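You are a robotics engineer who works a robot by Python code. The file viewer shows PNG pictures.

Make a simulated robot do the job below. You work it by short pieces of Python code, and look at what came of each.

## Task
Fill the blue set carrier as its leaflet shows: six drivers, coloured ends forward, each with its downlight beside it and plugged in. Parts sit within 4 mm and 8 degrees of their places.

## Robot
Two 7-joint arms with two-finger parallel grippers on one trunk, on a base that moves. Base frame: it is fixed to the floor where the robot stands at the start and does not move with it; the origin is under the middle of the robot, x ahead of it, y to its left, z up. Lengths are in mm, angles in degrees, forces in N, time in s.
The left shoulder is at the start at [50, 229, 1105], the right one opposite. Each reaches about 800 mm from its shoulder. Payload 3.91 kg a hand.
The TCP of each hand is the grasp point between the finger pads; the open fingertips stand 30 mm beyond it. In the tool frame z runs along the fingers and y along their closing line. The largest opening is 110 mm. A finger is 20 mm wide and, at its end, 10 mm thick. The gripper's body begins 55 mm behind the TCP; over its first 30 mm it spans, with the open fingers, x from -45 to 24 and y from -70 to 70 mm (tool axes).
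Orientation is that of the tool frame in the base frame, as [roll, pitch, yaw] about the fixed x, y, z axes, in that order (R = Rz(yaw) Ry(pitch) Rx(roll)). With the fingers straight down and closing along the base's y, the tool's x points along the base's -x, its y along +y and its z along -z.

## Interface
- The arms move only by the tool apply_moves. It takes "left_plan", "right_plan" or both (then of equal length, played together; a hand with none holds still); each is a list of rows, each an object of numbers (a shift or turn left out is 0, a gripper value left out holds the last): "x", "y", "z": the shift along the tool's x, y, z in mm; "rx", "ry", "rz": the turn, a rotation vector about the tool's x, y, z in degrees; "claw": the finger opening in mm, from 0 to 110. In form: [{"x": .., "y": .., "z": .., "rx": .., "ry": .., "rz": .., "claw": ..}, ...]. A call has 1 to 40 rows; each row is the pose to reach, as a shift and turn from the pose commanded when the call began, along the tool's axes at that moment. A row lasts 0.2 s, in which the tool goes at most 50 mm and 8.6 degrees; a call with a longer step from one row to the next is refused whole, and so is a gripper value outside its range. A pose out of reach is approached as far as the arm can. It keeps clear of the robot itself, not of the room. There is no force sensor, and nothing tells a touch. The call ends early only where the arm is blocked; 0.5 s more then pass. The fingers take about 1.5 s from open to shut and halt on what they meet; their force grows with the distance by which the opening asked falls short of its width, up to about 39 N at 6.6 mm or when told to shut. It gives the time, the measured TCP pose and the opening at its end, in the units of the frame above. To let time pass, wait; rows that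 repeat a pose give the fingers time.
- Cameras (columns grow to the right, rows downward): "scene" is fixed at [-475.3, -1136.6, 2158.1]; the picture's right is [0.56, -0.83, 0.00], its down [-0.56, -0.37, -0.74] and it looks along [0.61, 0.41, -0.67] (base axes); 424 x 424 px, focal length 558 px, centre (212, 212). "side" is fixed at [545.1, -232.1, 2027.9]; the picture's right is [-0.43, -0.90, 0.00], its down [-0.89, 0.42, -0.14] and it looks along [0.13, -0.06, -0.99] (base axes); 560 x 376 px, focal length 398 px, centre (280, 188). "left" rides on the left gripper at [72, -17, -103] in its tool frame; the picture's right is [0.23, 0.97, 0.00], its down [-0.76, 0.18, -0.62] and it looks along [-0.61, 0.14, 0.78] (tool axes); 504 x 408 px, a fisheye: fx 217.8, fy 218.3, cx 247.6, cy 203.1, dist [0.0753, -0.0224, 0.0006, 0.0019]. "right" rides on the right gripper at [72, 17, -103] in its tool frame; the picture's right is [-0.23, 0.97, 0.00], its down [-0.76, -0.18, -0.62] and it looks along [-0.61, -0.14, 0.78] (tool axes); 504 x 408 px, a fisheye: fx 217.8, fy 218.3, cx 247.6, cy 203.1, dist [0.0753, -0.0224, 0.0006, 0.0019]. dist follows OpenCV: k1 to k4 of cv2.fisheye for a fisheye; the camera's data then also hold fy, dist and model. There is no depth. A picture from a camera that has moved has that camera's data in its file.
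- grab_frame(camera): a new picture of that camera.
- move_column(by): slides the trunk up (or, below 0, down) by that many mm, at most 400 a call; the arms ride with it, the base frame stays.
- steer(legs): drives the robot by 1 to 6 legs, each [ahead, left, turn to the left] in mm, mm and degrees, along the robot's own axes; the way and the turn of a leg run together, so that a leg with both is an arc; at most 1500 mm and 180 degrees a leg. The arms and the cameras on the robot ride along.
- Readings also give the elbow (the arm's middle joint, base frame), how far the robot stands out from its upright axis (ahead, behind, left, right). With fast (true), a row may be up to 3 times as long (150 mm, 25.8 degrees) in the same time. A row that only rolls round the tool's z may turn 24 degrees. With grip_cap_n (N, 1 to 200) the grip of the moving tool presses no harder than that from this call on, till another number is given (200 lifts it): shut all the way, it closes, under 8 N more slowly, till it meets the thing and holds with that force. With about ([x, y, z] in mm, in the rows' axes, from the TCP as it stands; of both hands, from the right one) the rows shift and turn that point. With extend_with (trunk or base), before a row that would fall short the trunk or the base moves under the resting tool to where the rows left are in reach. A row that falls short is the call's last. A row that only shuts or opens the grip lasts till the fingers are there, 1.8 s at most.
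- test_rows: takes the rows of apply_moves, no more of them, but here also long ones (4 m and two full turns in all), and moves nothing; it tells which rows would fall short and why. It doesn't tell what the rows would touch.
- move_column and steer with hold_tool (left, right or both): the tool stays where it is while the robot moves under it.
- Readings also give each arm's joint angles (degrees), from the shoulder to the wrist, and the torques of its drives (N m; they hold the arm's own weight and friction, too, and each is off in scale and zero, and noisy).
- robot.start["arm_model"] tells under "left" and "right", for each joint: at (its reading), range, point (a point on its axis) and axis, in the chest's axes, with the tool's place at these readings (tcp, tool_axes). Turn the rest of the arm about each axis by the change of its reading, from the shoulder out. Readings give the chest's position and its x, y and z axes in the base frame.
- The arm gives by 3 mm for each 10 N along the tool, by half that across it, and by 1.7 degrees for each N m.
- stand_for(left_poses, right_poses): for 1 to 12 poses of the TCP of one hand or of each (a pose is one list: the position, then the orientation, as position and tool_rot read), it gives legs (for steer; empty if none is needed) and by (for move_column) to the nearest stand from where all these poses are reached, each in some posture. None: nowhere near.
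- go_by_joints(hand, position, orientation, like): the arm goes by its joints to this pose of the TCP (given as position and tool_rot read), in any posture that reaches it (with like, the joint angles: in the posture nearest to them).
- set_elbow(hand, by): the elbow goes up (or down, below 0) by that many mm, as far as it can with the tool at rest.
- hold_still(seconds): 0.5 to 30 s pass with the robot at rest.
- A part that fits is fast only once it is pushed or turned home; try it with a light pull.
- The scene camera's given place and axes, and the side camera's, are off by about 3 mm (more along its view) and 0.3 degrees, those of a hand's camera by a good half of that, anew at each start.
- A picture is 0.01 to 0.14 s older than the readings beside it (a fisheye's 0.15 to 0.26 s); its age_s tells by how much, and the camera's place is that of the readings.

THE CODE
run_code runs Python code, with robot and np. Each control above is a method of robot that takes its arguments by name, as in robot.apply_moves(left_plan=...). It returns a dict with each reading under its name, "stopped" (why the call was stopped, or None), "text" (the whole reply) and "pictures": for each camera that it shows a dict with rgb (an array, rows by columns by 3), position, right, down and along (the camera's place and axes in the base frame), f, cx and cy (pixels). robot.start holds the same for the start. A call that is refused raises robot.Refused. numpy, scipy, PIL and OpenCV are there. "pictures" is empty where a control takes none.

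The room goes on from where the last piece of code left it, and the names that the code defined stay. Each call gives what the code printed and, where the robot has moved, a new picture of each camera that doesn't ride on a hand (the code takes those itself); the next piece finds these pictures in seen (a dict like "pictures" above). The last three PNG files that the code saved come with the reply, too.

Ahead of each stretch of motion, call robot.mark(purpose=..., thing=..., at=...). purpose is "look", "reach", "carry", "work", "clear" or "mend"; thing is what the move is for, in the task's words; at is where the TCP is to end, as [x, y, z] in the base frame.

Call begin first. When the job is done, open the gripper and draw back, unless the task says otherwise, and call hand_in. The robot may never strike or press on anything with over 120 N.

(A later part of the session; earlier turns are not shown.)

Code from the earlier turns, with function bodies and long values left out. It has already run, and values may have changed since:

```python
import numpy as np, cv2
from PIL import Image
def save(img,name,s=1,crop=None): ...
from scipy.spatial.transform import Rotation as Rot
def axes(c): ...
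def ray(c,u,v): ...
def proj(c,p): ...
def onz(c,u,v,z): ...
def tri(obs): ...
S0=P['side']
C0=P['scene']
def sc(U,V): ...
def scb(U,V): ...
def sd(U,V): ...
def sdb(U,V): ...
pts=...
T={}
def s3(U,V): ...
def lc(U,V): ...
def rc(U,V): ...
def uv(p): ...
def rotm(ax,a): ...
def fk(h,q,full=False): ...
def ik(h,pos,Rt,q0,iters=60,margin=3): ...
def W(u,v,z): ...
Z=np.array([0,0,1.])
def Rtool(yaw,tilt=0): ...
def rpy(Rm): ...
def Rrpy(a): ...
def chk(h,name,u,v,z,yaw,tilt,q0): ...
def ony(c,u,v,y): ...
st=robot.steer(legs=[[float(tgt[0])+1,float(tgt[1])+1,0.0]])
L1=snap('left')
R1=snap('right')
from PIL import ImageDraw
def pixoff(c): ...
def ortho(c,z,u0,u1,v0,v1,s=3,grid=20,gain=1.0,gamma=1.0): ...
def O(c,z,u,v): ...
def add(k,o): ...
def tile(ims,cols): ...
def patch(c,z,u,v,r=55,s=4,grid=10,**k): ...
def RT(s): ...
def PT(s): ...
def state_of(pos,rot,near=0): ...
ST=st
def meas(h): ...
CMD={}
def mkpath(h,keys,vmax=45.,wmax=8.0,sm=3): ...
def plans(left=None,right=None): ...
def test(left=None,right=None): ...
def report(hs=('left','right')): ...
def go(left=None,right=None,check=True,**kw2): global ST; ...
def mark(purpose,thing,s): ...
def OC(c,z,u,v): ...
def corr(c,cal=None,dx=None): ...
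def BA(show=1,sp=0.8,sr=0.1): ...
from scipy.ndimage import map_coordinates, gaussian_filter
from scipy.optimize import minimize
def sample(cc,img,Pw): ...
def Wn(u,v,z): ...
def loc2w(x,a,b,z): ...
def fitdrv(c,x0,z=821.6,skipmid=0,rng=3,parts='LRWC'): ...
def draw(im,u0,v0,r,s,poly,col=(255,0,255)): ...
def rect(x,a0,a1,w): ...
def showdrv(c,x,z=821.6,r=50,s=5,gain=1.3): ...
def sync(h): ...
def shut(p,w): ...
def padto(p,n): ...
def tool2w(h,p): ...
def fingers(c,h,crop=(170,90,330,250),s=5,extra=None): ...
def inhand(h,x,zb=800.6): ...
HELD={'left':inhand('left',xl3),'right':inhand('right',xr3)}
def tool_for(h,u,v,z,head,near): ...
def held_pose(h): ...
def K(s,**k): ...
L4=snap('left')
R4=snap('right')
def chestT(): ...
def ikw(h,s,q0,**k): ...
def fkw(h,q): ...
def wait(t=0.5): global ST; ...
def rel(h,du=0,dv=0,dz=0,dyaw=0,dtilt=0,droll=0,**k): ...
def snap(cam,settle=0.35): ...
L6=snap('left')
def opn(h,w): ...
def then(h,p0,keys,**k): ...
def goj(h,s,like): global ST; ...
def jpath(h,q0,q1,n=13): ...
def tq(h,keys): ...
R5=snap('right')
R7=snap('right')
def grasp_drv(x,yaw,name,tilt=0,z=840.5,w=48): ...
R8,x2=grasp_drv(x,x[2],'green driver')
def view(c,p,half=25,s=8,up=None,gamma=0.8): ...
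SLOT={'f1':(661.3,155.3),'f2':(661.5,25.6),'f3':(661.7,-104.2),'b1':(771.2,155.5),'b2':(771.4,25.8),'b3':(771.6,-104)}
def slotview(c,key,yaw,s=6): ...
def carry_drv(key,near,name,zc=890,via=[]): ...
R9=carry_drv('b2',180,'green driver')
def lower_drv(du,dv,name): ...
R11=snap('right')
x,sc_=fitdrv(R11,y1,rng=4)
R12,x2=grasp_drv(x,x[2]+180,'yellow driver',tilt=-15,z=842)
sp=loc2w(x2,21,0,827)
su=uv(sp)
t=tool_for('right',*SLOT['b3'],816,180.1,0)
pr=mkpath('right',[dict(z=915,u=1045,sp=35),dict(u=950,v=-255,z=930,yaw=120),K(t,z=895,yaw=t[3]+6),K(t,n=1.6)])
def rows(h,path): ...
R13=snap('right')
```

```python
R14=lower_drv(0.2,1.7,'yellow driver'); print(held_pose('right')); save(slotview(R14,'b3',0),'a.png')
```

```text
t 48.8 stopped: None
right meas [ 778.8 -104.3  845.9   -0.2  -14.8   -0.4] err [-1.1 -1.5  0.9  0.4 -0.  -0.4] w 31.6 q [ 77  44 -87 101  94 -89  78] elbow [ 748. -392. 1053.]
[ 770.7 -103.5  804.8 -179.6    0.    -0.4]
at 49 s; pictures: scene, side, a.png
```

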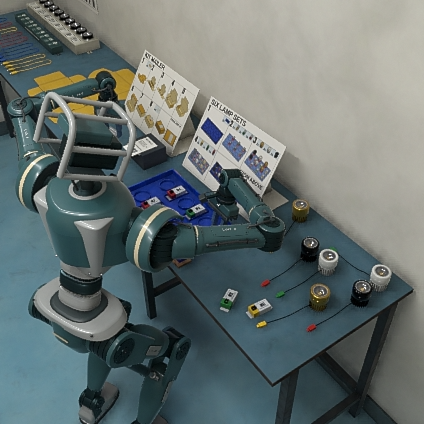

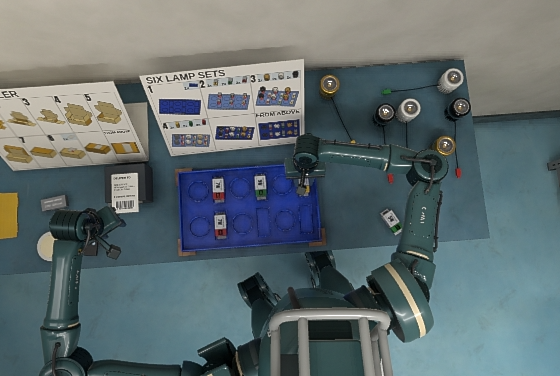

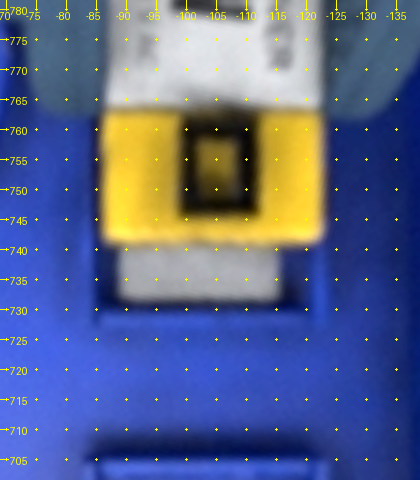

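```python
def chain(h,*stages):
    p=CMD[h][None].copy(); 
    for keys in stages: p=then(h,p,keys)
    return p[1:]
def tchain(h,p):
    if len(p)>40: p=p[np.round(np.linspace(0,len(p)-1,40)).astype(int)]
    return robot.test_rows(**{h+'_plan':rows(h,p)})['text'][:230]
g2=[633.7,-363.2,209.6]
for tl_ in (-15,-20,-25,-30):
    b=-24.5*np.sin(np.radians(tl_)); gu,gv=g2[0]+b*np.cos(np.radians(29.6)),g2[1]+b*np.sin(np.radians(29.6))
    p=chain('right',[dict(z=890,sp=35),dict(u=gu+10,v=gv+15,z=890,yaw=29.6,tilt=tl_,roll=0),dict(u=gu,v=gv,z=872,n=1)],[dict(z=841)],[dict(z=888),dict(u=661+b,v=25,yaw=0),dict(z=845)])
    print(tl_,len(p),tchain('right',p))
```

```text
-15 27 every row is in reach
-20 27 every row is in reach
-25 27 every row is in reach
-30 27 every row is in reach
at 49 s; pictures: scene, side
```

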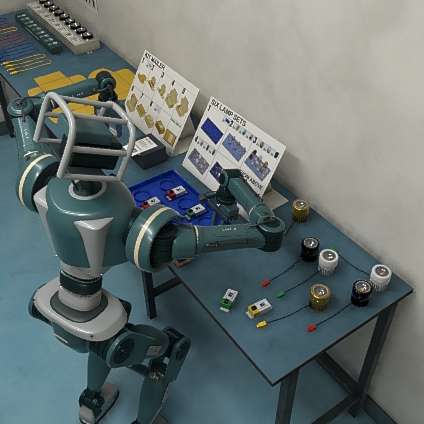

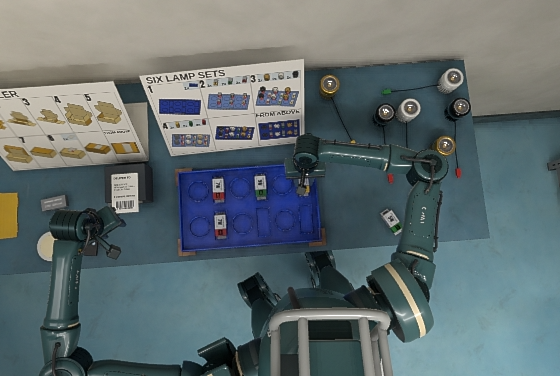

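```python
tl_=-20; b=-24.5*np.sin(np.radians(tl_)); gu,gv=g2[0]+b*np.cos(np.radians(29.6)),g2[1]+b*np.sin(np.radians(29.6))
pr=then('right',opn('right',40),[dict(z=890,sp=35),dict(u=gu+10,v=gv+15,z=890,yaw=29.6,tilt=tl_,roll=0,claw=58),dict(u=gu,v=gv,z=872,n=1)])
mark('reach','green driver',pr[-1]); go(None,pr)
R15=snap('right'); x,sc_=fitdrv(R15,g2,rng=4); print(x,sc_)
save(showdrv(R15,x,s=4),'a.png')
```

```text
t 52.1 stopped: None
right meas [ 640.  -358.5  869.5   29.9  -20.1   -0.4] err [-0.9  0.6 -2.5  0.3 -0.1 -0.4] w 57.7 q [ 73  97 -88 140  92 -95  35] elbow [ 553. -589. 1112.]
[ 633.4 -362.8  210.1] 43.1743897258659
at 52 s; pictures: scene, side, a.png
```

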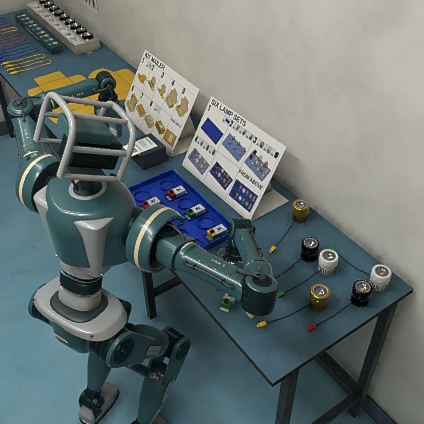

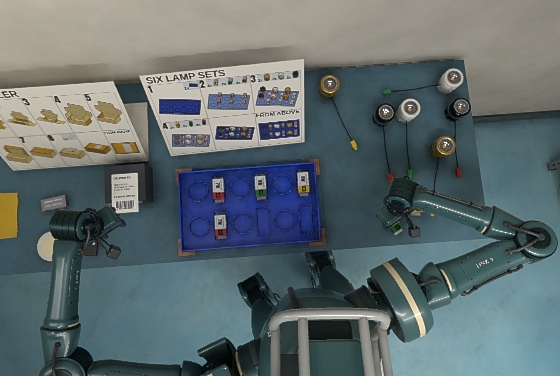

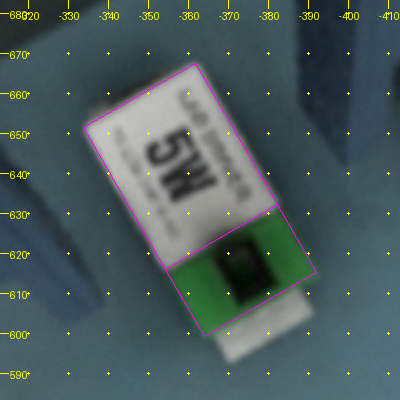

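```python
R16,x2=grasp_drv(x,x[2]-180,'green driver',tilt=-20,z=841.8)
save(showdrv(R16,x2,s=3),'b.png')
assert 30<ST['right_width']<34
R17=carry_drv('f2',0,'green driver')
```

```text
t 53.9 stopped: None
right meas [ 640.  -358.4  841.6   30.2  -20.1    0.1] err [-0.7  0.2 -0.2  0.1 -0.1  0.1] w 32.4 q [ 69  95 -91 138  86 -91  35] elbow [ 565. -584. 1106.]
[ 633.  -362.3  209.7] 42.53782543036391
[-6.6  0.2 41.3]
t 57.1 stopped: None
right meas [669.3  25.8 857.4   0.8 -19.9   0. ] err [-0.1  0.2  0.4  0.2  0.2 -0.1] w 32.4 q [ 77  21 -87  99  97 -87  98] elbow [ 759. -275. 1040.]
held [ 661.5   25.9  816.4 -179.7    0.2   -0.1] cam [635.1  43.9 981.8]
at 57 s; pictures: scene, side, b.png, a.png
```

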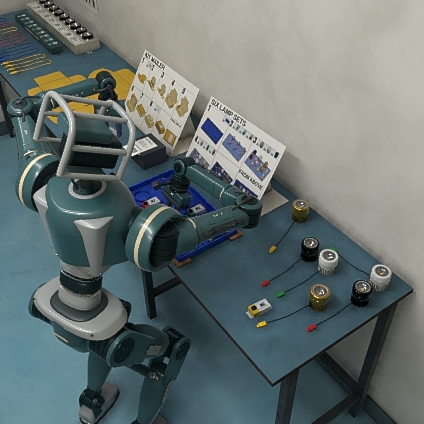

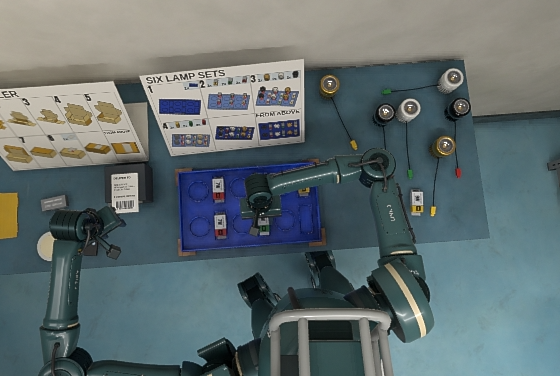

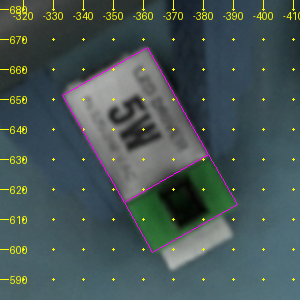

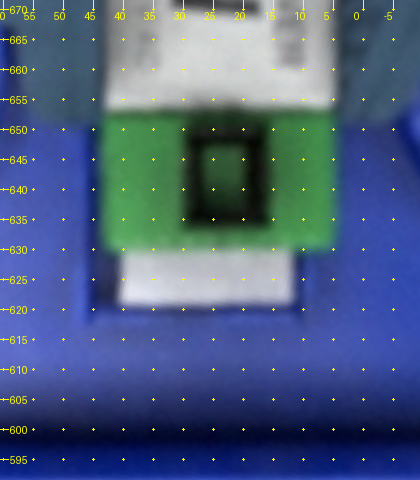

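```python
R18=lower_drv(1.2,0.5,'green driver'); print(held_pose('right')); save(slotview(R18,'f2',0),'a.png')
y2=[688,-443.6,175.3]; tl_=-12; b=-24.5*np.sin(np.radians(tl_))
keysY=[dict(z=890,sp=35),dict(u=y2[0]+b,v=y2[1]+20,z=890,yaw=-4.7,tilt=tl_,roll=0,claw=52),dict(v=y2[1],z=872,n=1)]
p=chain('right',keysY,[dict(z=841)],[dict(z=888),dict(u=661+b,v=-104,yaw=0),dict(z=845)],[dict(z=920),dict(u=800,v=-200)])
print(tchain('right',p))
```

```text
t 58.0 stopped: None
right meas [669.5  26.5 845.7   0.9 -20.1  -0.2] err [-1.2  0.4  1.7  0.3  0.  -0.3] w 32.4 q [ 77  21 -89  99  97 -85  97] elbow [ 759. -271. 1041.]
[ 661.5   26.7  804.7 -179.7   -0.    -0.3]
every row is in reach
at 58 s; pictures: scene, side, a.png
```

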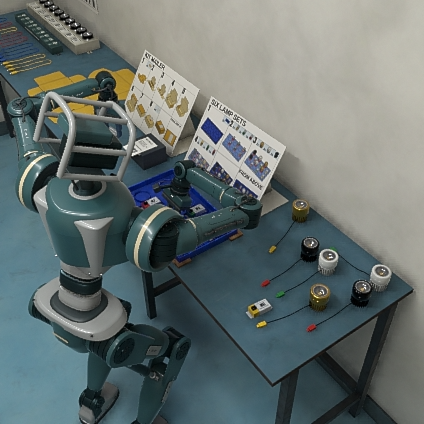

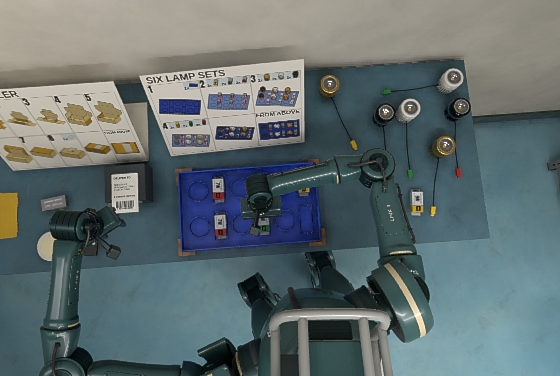

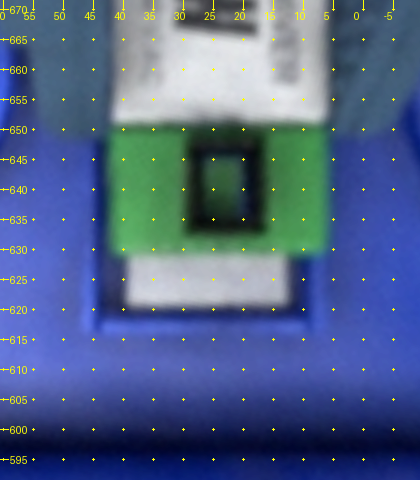

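```python
pr=then('right',opn('right',42),keysY)
mark('reach','yellow driver',pr[-1]); go(None,pr)
R19=snap('right'); x,sc_=fitdrv(R19,y2,rng=4); print(x,sc_)
save(tile([showdrv(R19,x,s=4),patch(R19,810,657,-491,r=25,s=8,grid=5,gain=1.3)],2),'a.png'); print(uv(corr(R19)['position']))
```

```text
t 62.1 stopped: None
right meas [ 693.6 -444.5  869.9   -4.7  -12.1   -0.4] err [ 0.6 -0.9 -2.1  0.  -0.1 -0.4] w 52.1 q [ 76 111 -90 124  94 -85  38] elbow [ 483. -600. 1129.]
[ 687.7 -443.6  175.1] 59.43121707133528
[ 644.1 -424.4  987.7]
at 62 s; pictures: scene, side, a.png
```

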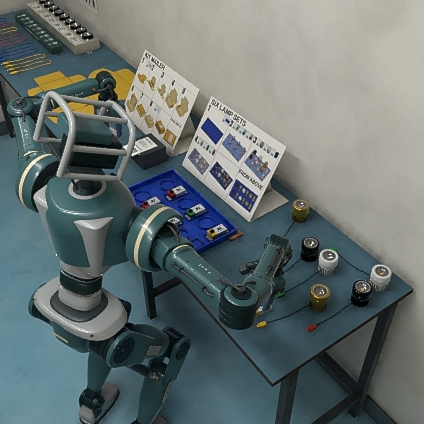

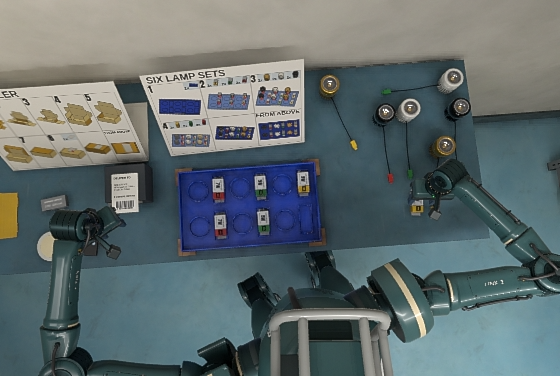

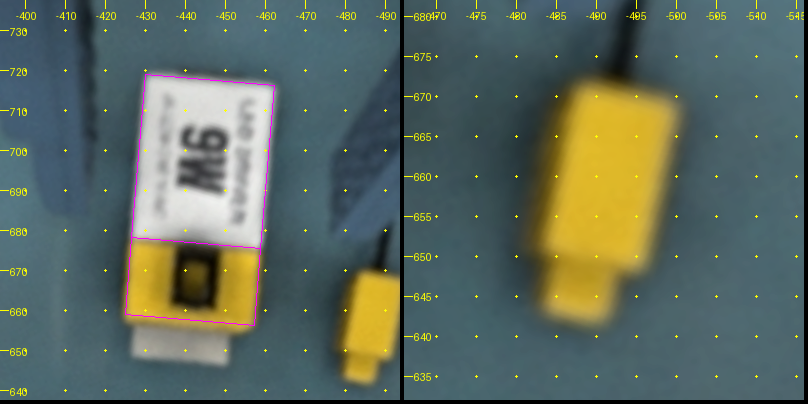

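```python
R20,x2=grasp_drv(x,x[2]-180,'yellow driver',tilt=-12,z=841.8,w=46)
print(uv(corr(R20)['position']))
save(tile([showdrv(R20,x2,s=4),patch(R20,810,657,-491,r=25,s=8,grid=5,gain=1.3)],2),'b.png')
assert 30<ST['right_width']<34
R21=carry_drv('f3',0,'yellow driver')
```

```text
t 64.1 stopped: None
right meas [ 693.2 -444.2  839.6   -4.7  -12.    -0.3] err [ 0.5 -0.2 -2.2  0.2 -0.  -0.3] w 32.1 q [ 74 109 -94 123  92 -80  39] elbow [ 492. -599. 1126.]
[ 688.5 -442.7  175.1] 44.17761430134198
[-3.4  0.9 39.2]
[ 644.1 -422.5  959.6]
t 67.2 stopped: None
right meas [ 666.2 -105.9  855.     0.4  -12.1   -0.3] err [-0.4 -0.7  0.   0.1 -0.1  0. ] w 32.1 q [ 75  46 -88 125  89 -87 100] elbow [ 742. -404. 1051.]
held [ 661.3 -104.9  816.  -179.8   -0.1    0. ] cam [615.5 -89.3 973.5]
at 67 s; pictures: scene, side, b.png, a.png
```

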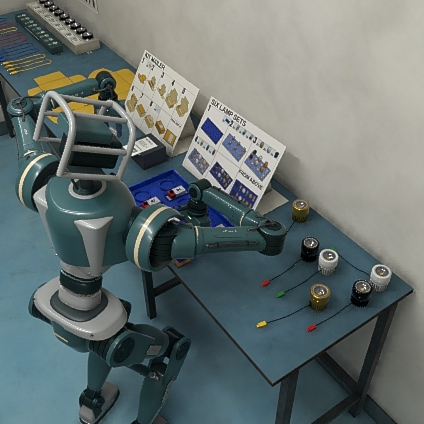

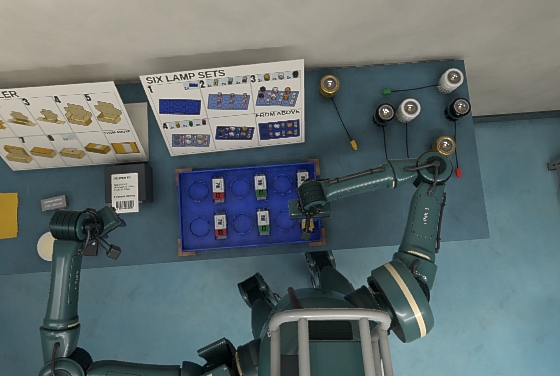

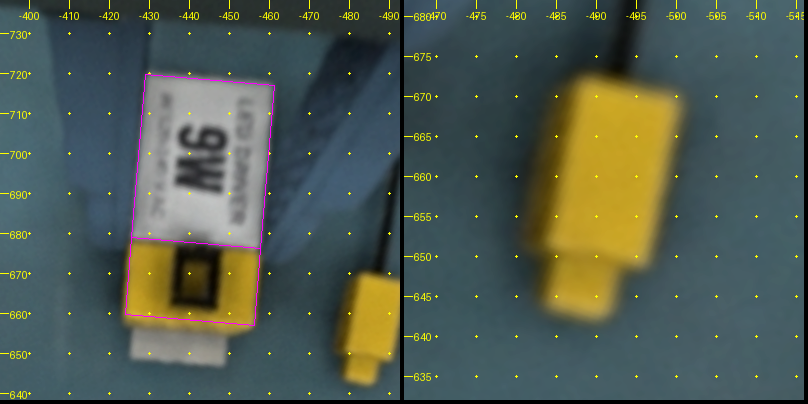

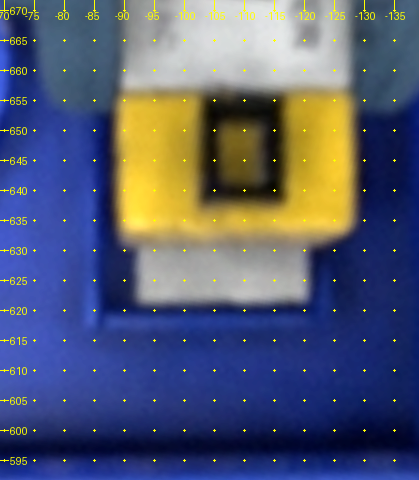

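```python
R22=lower_drv(0.7,1.8,'yellow driver'); print(held_pose('right')); save(slotview(R22,'f3',0),'a.png')
ims=[]
for c,k in [(R8,'gold1'),(R8,'black1'),(R11,'gold1'),(R12,'white2'),(R19,'gold2'),(R20,'gold2'),(R1,'gold2'),(R7,'white1')]:
    ims.append(view(c,T[k]-Z*35,half=60,s=3.2,up=Z,gamma=0.6))
save(tile(ims,4),'b.png')
```

```text
t 68.1 stopped: None
right meas [ 667.5 -103.7  844.2    0.4  -12.1   -0.3] err [ 0.2 -0.2  1.8  0.1 -0.1  0. ] w 32.1 q [ 74  45 -89 124  87 -86  99] elbow [ 744. -403. 1044.]
[ 662.6 -102.6  805.2 -179.8   -0.1    0. ]
at 68 s; pictures: scene, side, a.png, b.png
```

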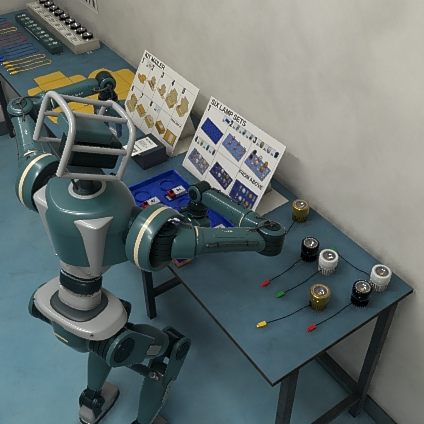

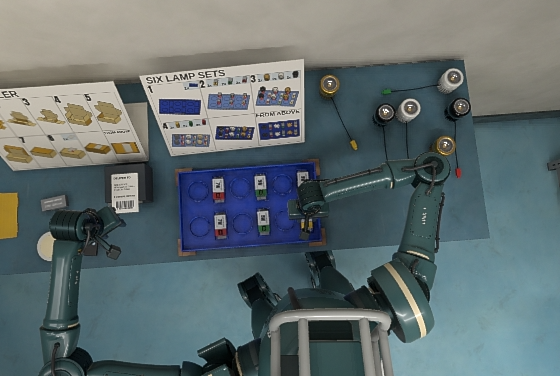

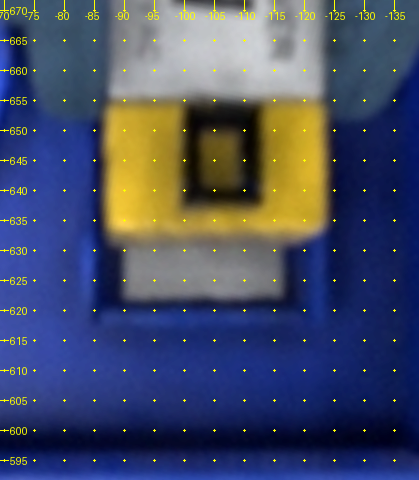

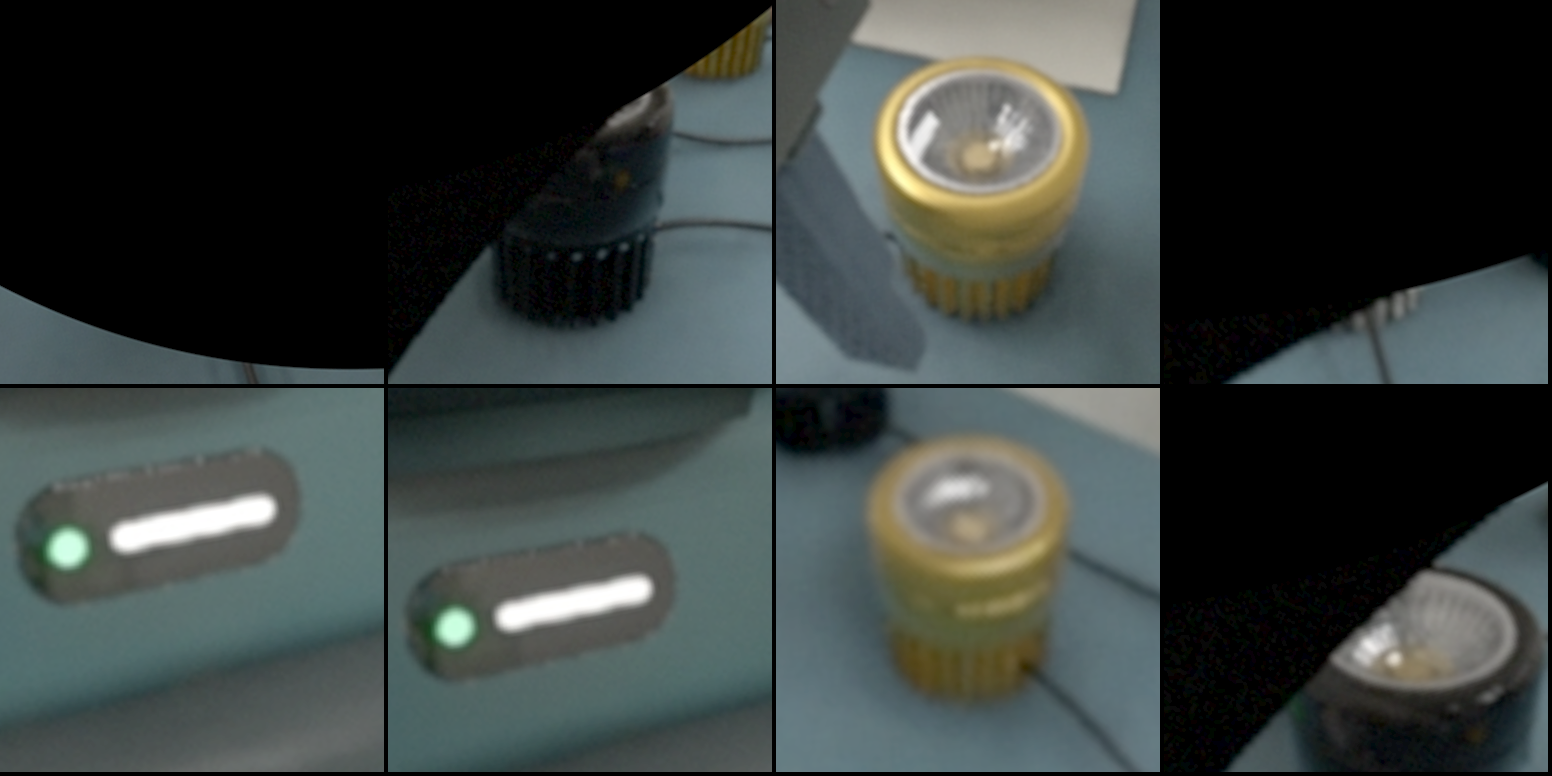

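```python
def planeview(c,o,ex,ey,xr,yr,s=5,grid=10,gamma=0.6):
    cc=corr(c); xs=xr[0]+(np.arange(int((xr[1]-xr[0])*s))+.5)/s; ys=yr[1]-(np.arange(int((yr[1]-yr[0])*s))+.5)/s
    Pn=np.asarray(o,float)+xs[None,:,None]*np.asarray(ex,float)+ys[:,None,None]*np.asarray(ey,float)
    px=(proj(cc,Pn)+pixoff(cc)).astype(np.float32)
    im=cv2.remap(c['rgb'],px[...,0],px[...,1],cv2.INTER_CUBIC); im=np.clip(255*(im/255.)**gamma,0,255).astype(np.uint8)
    I=Image.fromarray(im); d=ImageDraw.Draw(I)
    if grid:
      gx=range(int(np.ceil(xr[0]/grid))*grid,int(xr[1])+1,grid)
      for y in range(int(np.ceil(yr[0]/grid))*grid,int(yr[1])+1,grid):
        Y=(yr[1]-y)*s; d.text((2,Y-5),str(y),fill=(255,255,0))
        for x in gx:
            X=(x-xr[0])*s; d.point([(X,Y),(X+1,Y),(X-1,Y),(X,Y+1),(X,Y-1)],fill=(255,255,0))
      for x in gx: d.text(((x-xr[0])*s-6,2),str(x),fill=(255,255,0))
    return np.array(I)
Rt=Rrpy(st['left_tool_rot']); p=np.array(st['left_position'])
a=planeview(L1,p+55*Rt[:,1],Rt[:,0],-Rt[:,2],(-30,30),(-40,60),s=6)
b=planeview(L1,p-55*Rt[:,1],Rt[:,0],-Rt[:,2],(-30,30),(-40,60),s=6)
c_=planeview(L1,p+10*Rt[:,0],Rt[:,1],-Rt[:,2],(-90,90),(-40,60),s=6)
save(tile([a,b],2),'a.png'); save(c_,'b.png')
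Lx=snap('left',0); Cx=snap('scene',0); Sx=snap('side',0)
save(tile([cv2.resize(C0['rgb'][120:200,45:125],None,fx=7,fy=7,interpolation=cv2.INTER_CUBIC),cv2.resize(Lx['rgb'],None,fx=1.4,fy=1.4)],2),'c.png')
```

```text
at 68 s; pictures: a.png, b.png, c.png
```

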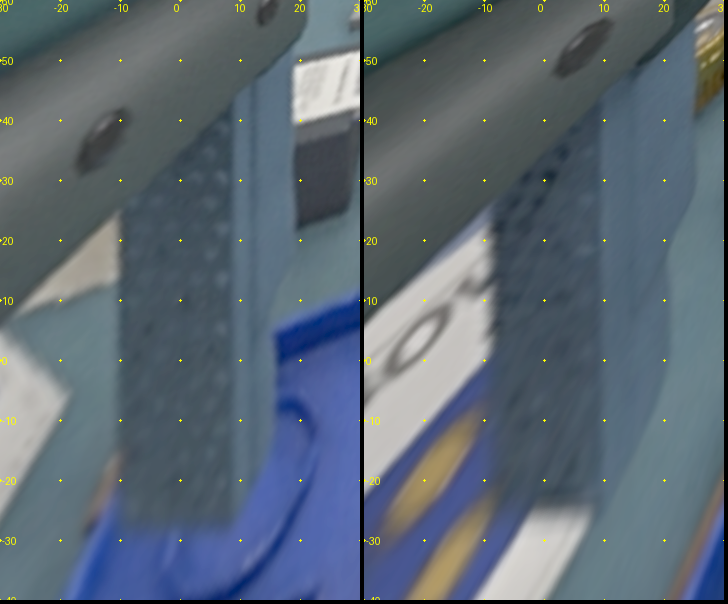

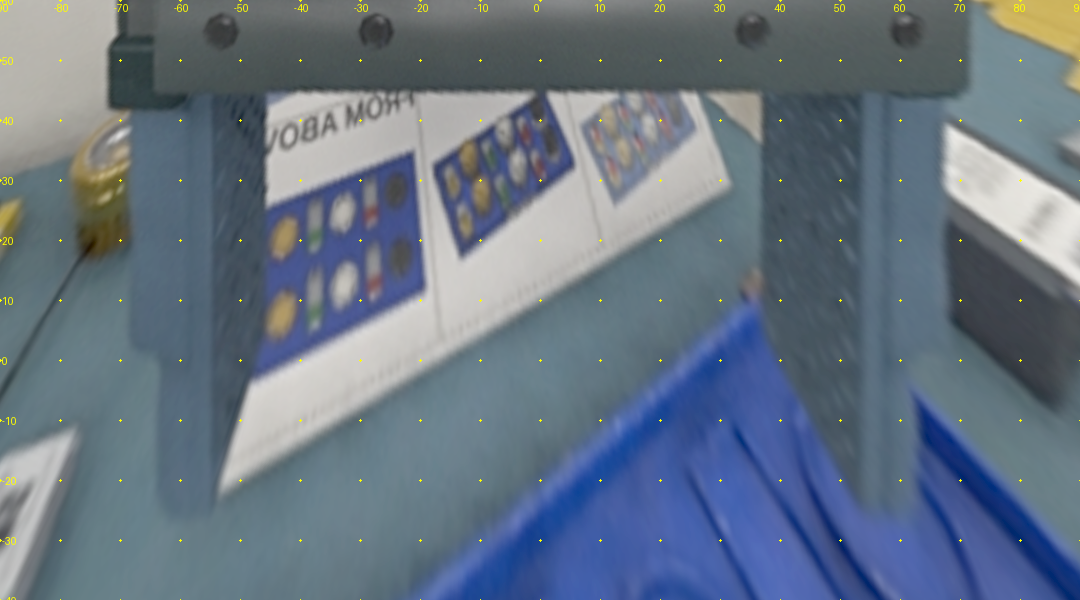

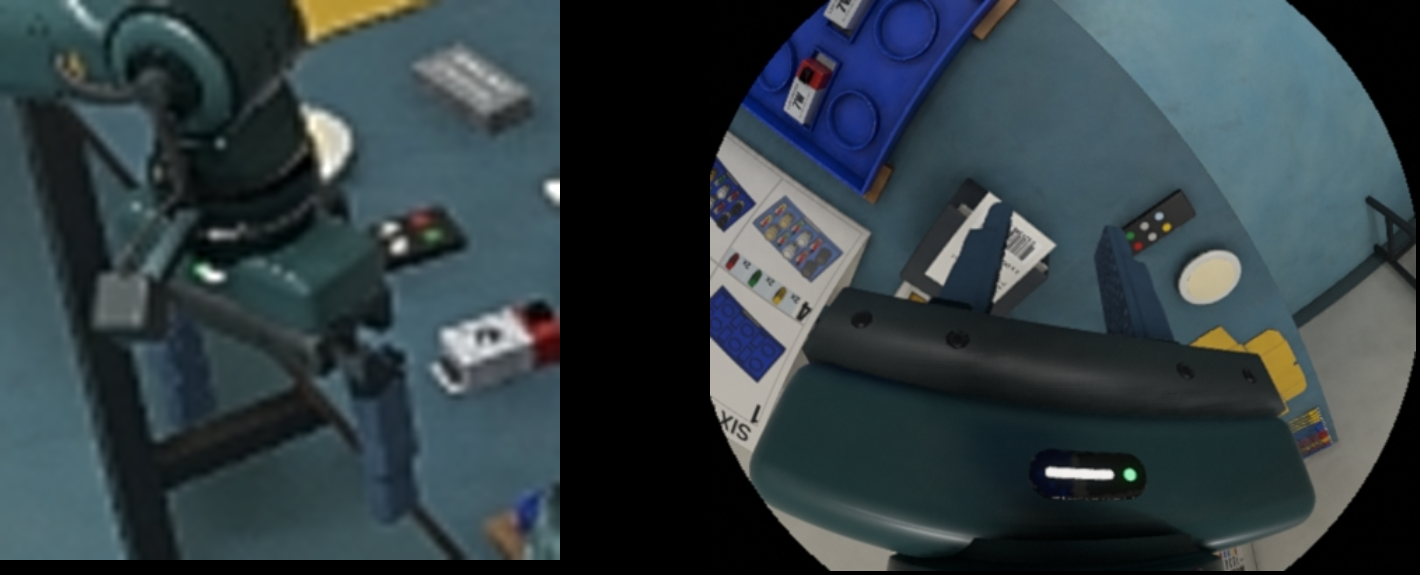

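```python
def tri2(obs): return tri([(corr(c),u,v) for c,u,v in obs])[0]
TL=tri2([(S0,130+55/6,50+157/6),(C0,170+330/8,85+90/8)]); TR=tri2([(S0,130+1043/6,50+53/6),(C0,170+930/8,85+492/8)])
BL=tri2([(S0,130+248/6,50+638/6),(C0,170+97/8,85+637/8)]); BR=tri2(pts['leaf_BR'])
print([uv(p) for p in (TL,TR,BL,BR)])
ex=(BR-BL+TR-TL); ex/=np.linalg.norm(ex); ey=(TL-BL+TR-BR); ey-=ex*(ex@ey); ey/=np.linalg.norm(ey)
ims=[planeview(c,BL,ex,ey,(0,420),(0,290),s=1.2,grid=0,gamma=0.8) for c in (R4,R7,R9,R13,L4,L6,Lx,L1,R5)]
save(tile(ims,3),'a.png')
```

```text
[array([1035.6,  307.2, 1064.4]), array([1050.2, -111.6, 1067.9]), array([885.6, 299.8, 808.6]), array([ 903.3, -118.7,  805.1])]
at 68 s; pictures: a.png
```

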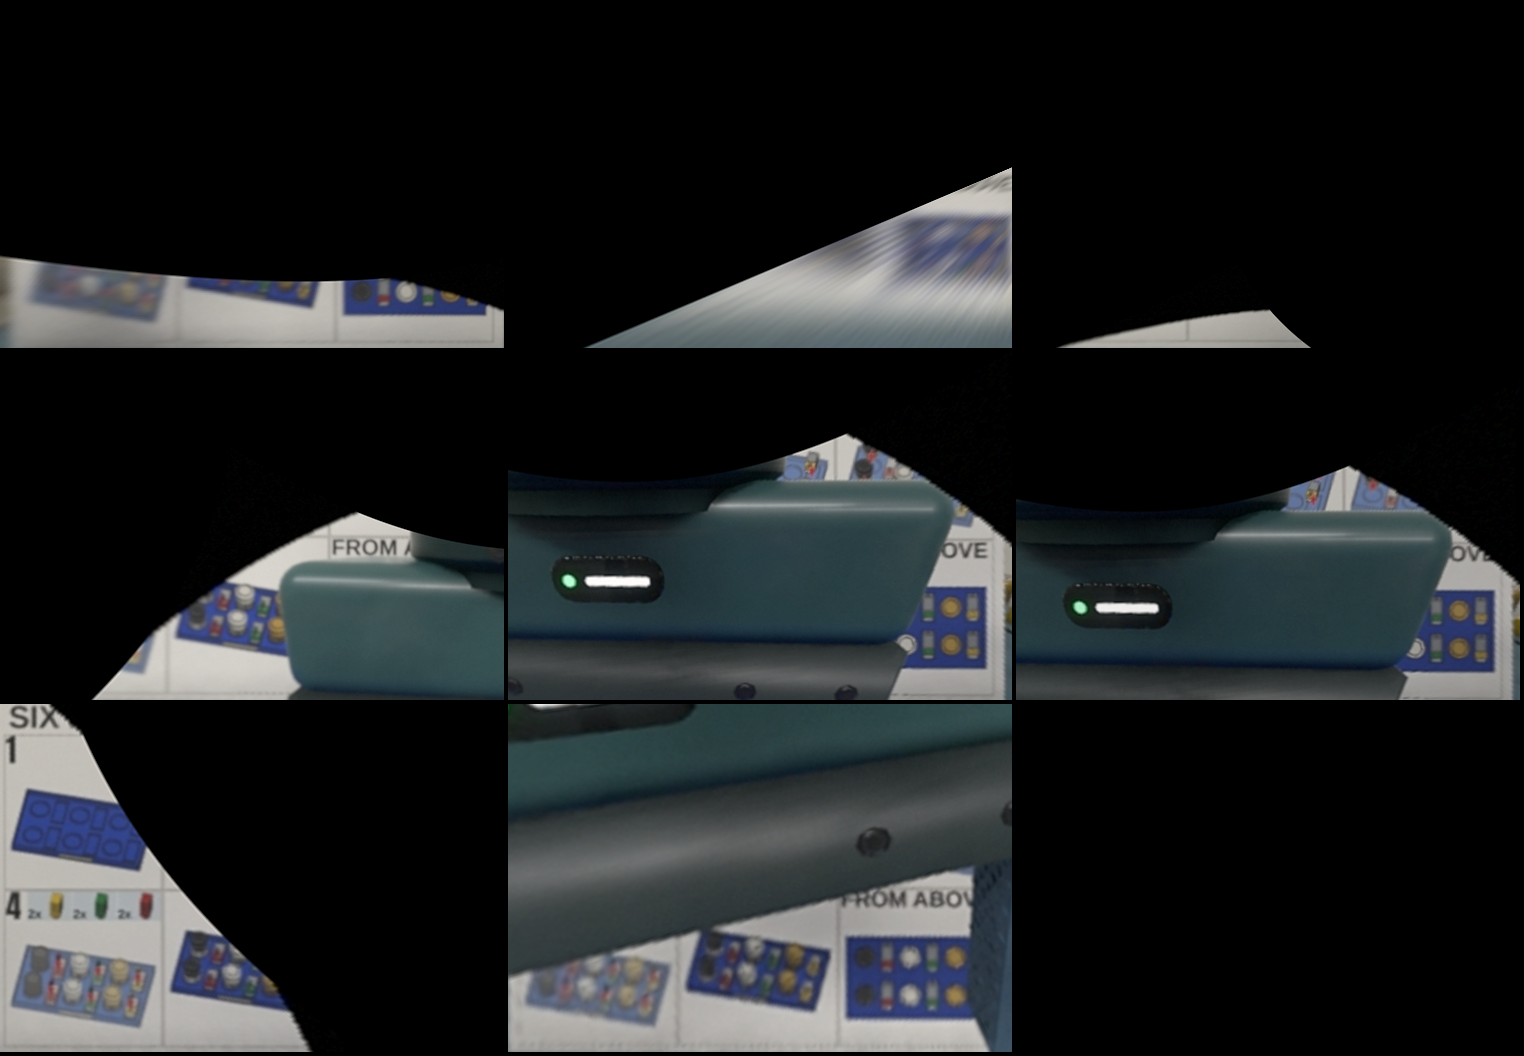

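```python
ims=[planeview(L6,BL,ex,ey,(320,410),(15,105),s=6,grid=0,gamma=0.8),planeview(R13,BL,ex,ey,(135,245),(25,115),s=6,grid=0,gamma=0.8),planeview(Lx,BL,ex,ey,(0,140),(15,140),s=4.3,grid=0,gamma=0.8)]
save(np.hstack([i[:537] for i in ims]),'a.png')
```

```text
at 68 s; pictures: a.png
```

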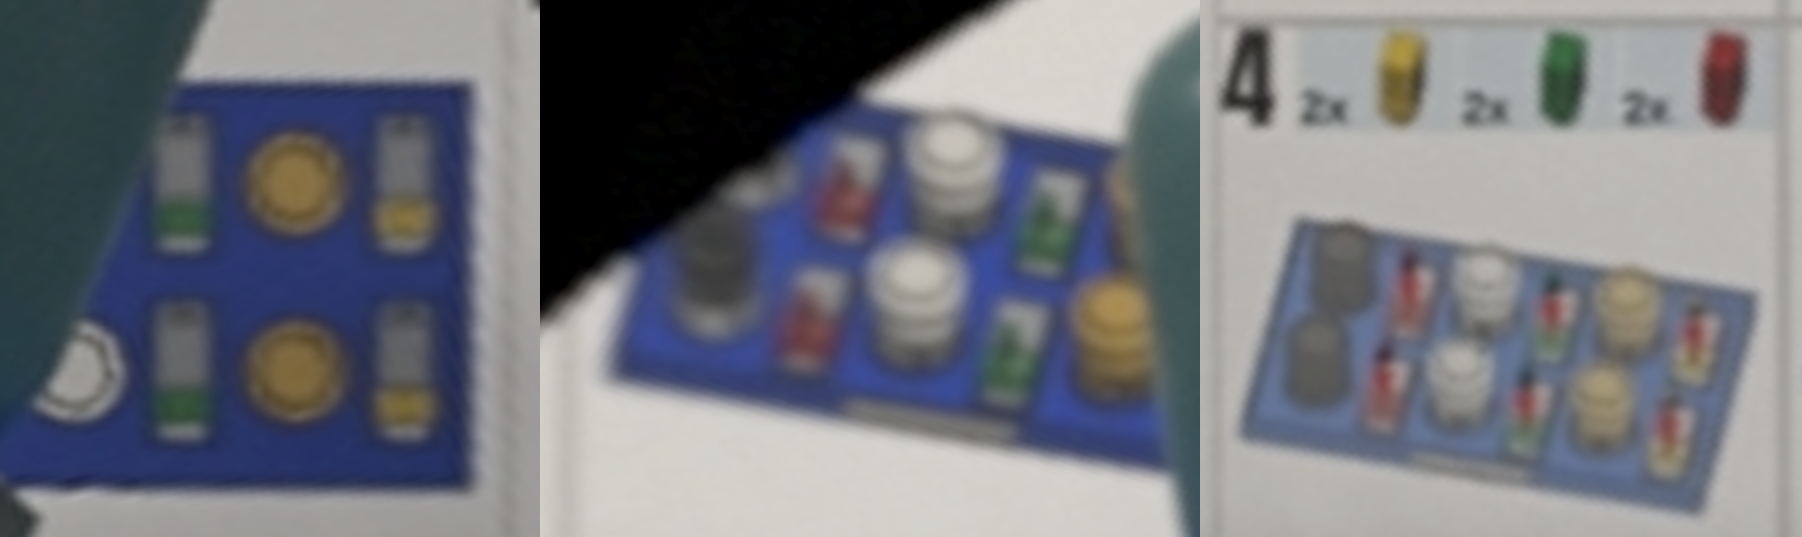

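```python
LAMP={k:uv(T[k])[:2] for k in ('black1','black2','white1','white2','gold1','gold2')}
def lampview(c,k,z=821,r=60,s=3.3,ctr=None,**kw):
    u,v=LAMP[k] if ctr is None else ctr
    im=patch(c,z,u,v,r=r,s=s,grid=10,**kw); a=np.linspace(0,2*np.pi,40)
    return draw(im,u,v,r,s,np.c_[u+27*np.cos(a),v+27*np.sin(a)])
ims=[lampview(S0,k,gamma=.7) for k in LAMP]+[lampview(R1,'black1',gamma=.7),lampview(R1,'gold2',gamma=.7),lampview(L1,'black1',gamma=.7),lampview(L1,'white1',gamma=.7),lampview(L1,'gold1',gamma=.7),lampview(R8,'black1',gamma=.7)]
save(tile(ims,4),'a.png')
```

```text
at 68 s; pictures: a.png
```

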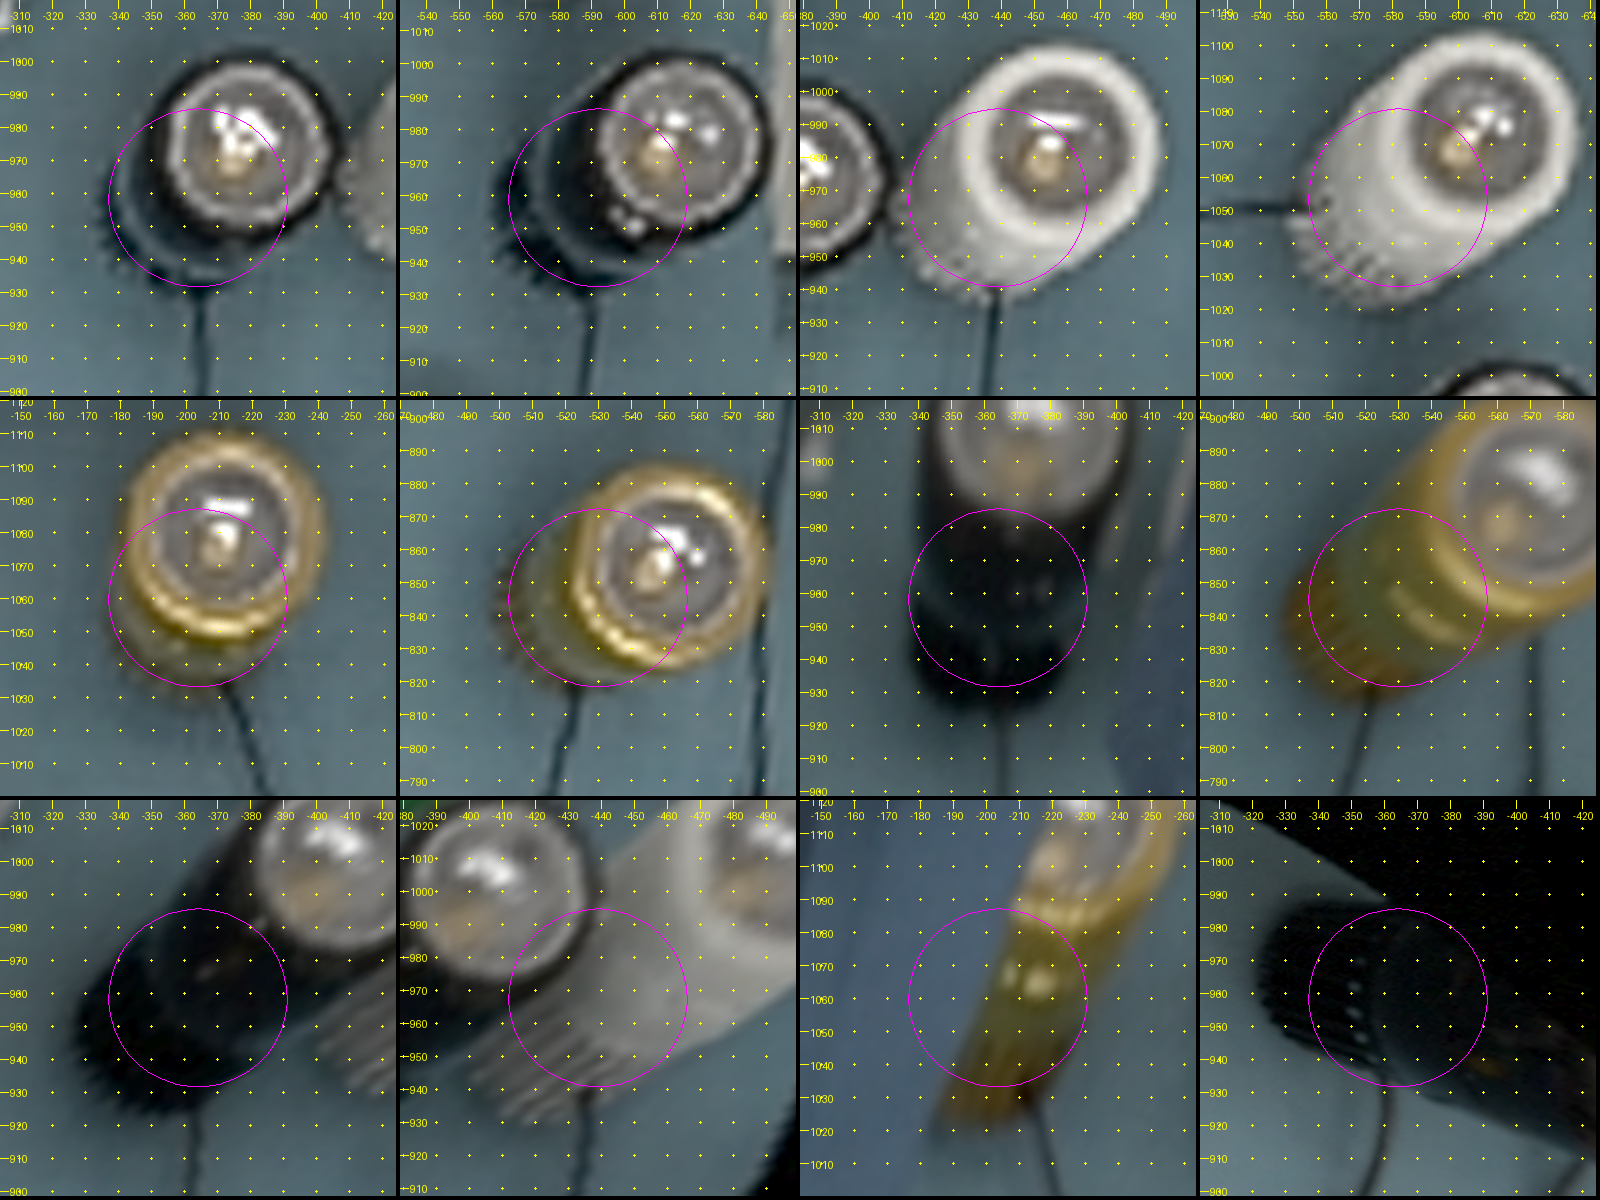

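```python
HEAD=dict(black1=182.8,black2=177.9,white1=178.9,white2=91.0,gold1=200.5,gold2=168.5)
RING={'f1':(661.0,220.0),'f2':(661.3,90.3),'f3':(661.6,-39.3),'b1':(771.0,220.3),'b2':(771.3,90.5),'b3':(771.6,-39.2)}
def zt(yaw,tilt): return uv(Rtool(yaw,tilt)[:,2])
def at_pt(G,yaw,tilt,d=18):
    p=np.array(G,float)-d*zt(yaw,tilt); return np.r_[p,yaw,tilt,0]
for yaw,tilt in [(90,30),(75,30),(75,20),(60,25)]:
    g=at_pt([*LAMP['black1'],852],yaw+2.8,tilt); e=at_pt([*RING['f1'],855],yaw,tilt)
    p=chain('right',[dict(z=900),K(g,z=g[2]+50)],[K(g)],[K(g,z=1040,u=g[0]-60),K(e,z=1060,u=e[0]-30)],[K(e,z=950,u=e[0]-45),K(e,z=900),K(e)])
    print(yaw,tilt,len(p),tchain('right',p))
```

```text
90 30 48 every row is in reach
75 30 47 every row is in reach
75 20 46 every row is in reach
60 25 45 every row is in reach
at 68 s; pictures: scene, side
```

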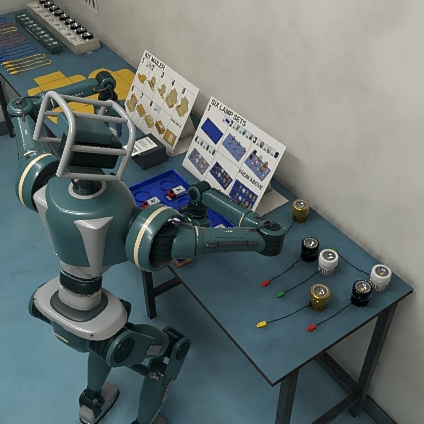

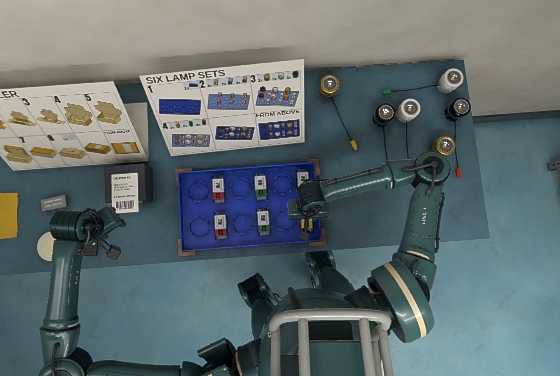

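```python
yawL,tiltL=65,22
g=at_pt([*LAMP['black1'],852],yawL+2.8,tiltL)
pr=then('right',opn('right',40),[dict(z=905,sp=35),K(g,z=g[2]+65,u=g[0]-25,claw=78),K(g,z=g[2]+48,n=1)])
mark('reach','black downlight',pr[-1]); go(None,pr)
R23=snap('right')
def circ(im,u0,v0,r,s,ctr,rad,col=(255,0,255)):
    a=np.linspace(0,2*np.pi,60); return draw(im,u0,v0,r,s,np.c_[ctr[0]+rad*np.cos(a),ctr[1]+rad*np.sin(a)],col)
def topview(c,ctr,z=871,r=45,s=5,rad=(22.5,),**kw):
    im=patch(c,z,ctr[0],ctr[1],r=r,s=s,grid=10,gamma=.7,**kw)
    for q in rad: im=circ(im,ctr[0],ctr[1],r,s,ctr,q)
    return im
save(tile([topview(R23,LAMP['black1']),topview(R23,LAMP['white1']),R23['rgb']],3),'a.png')
```

```text
t 72.2 stopped: None
right meas [ 953.9 -370.6  915.7   67.6   22.3   -0.3] err [-2.2 -0.4 -1.  -0.2  0.3 -0.3] w 78.1 q [ 78  78 -78  81 104 -74 -46] elbow [ 646. -537. 1092.]
at 72 s; pictures: scene, side, a.png
```

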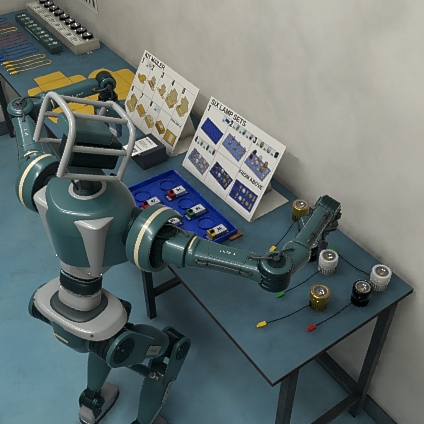

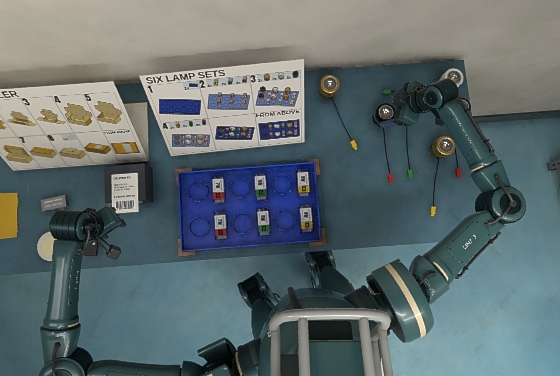

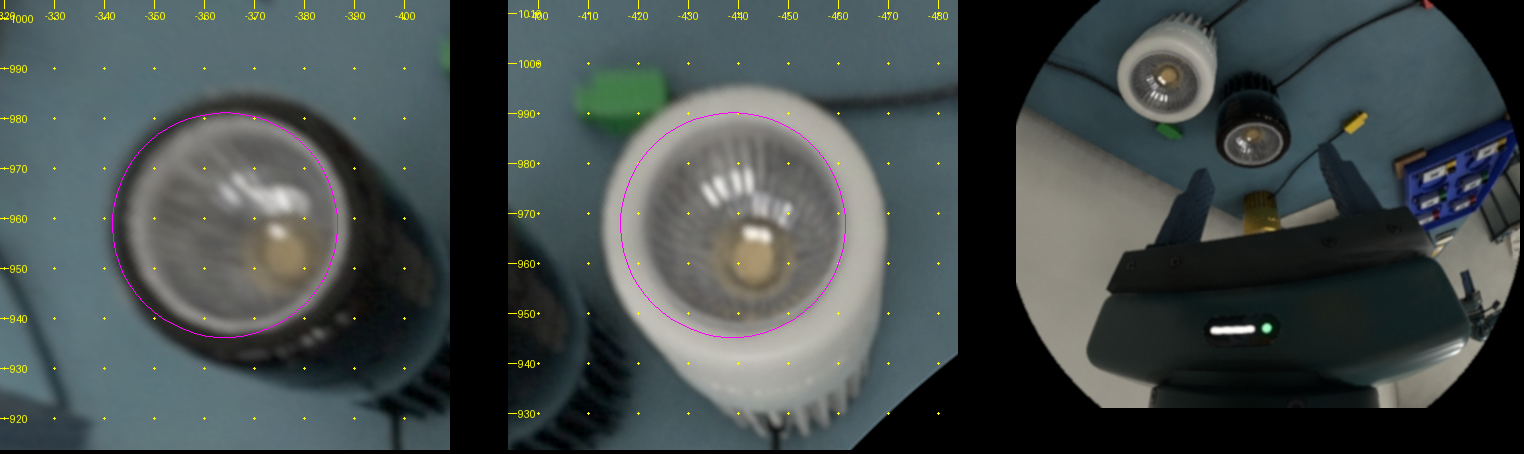

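```python
def fitlamp(c,ctr,z=871,kind='black',rng=5):
    cc=corr(c); g=gaussian_filter(c['rgb'].astype(float).min(2),0.5); a=np.linspace(0,2*np.pi,72,endpoint=False)
    def I(x,r): return sample(cc,g,Wn(x[0]+r*np.cos(a),x[1]+r*np.sin(a),np.full(72,z)))
    def f(x):
        m=I(x,21); s=np.clip(m-I(x,18.6),-40,40)
        if kind!='white': s=s+np.clip(m-I(x,23.4),-60,60)
        return -s.mean()
    best=min((f(np.array(ctr)+[p,q]),(p,q)) for p in np.arange(-rng,rng+.1,1) for q in np.arange(-rng,rng+.1,1))
    x0=np.array(ctr)+best[1]
    r=minimize(f,x0,method='Nelder-Mead',options=dict(xatol=.02,fatol=.01,initial_simplex=x0+np.vstack([np.zeros(2),np.eye(2)*.6])))
    return r.x,-r.fun
x,s_=fitlamp(R23,LAMP['black1']); print(x,s_,fitlamp(R23,LAMP['white1'],kind='white'))
def grasp_lamp(x,k,yaw,tilt,w=72):
    g=at_pt([x[0],x[1],852],yaw,tilt); e=meas('right')-CMD['right'][:6]; g[:2]-=0.5*e[:2]
    pr=mkpath('right',[K(g,z=g[2]+30,n=1.0),K(g,claw=w,n=1.6)])
    mark('reach',k[:-1]+' downlight',pr[-1]); go(None,shut(pr,46))
    c=snap('right'); x2,s_=fitlamp(c,x,kind=k[:-1]); print(x2,s_)
    HELD['right']=inhand('right',[x2[0],x2[1],HEAD[k]],799.5); print(HELD['right'][0])
    save(tile([topview(c,x2),c['rgb']],2),'a.png'); return c,x2
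R24,x2=grasp_lamp(x,'black1',yawL+2.8,tiltL)
```

```text
[ 958.9 -366.8] 57.69806178696955 (array([ 968.3, -440.5]), np.float64(38.90233687605033))
t 74.2 stopped: None
right meas [ 955.5 -373.2  866.8   67.7   22.3   -0.3] err [-1.9 -0.3 -1.9 -0.1  0.3 -0.3] w 57.8 q [ 72  77 -79  78 104 -68 -50] elbow [ 645. -536. 1082.]
[ 957.4 -365.6] 43.51699659358927
[18.3  0.8 65.2]
at 74 s; pictures: scene, side, a.png
```

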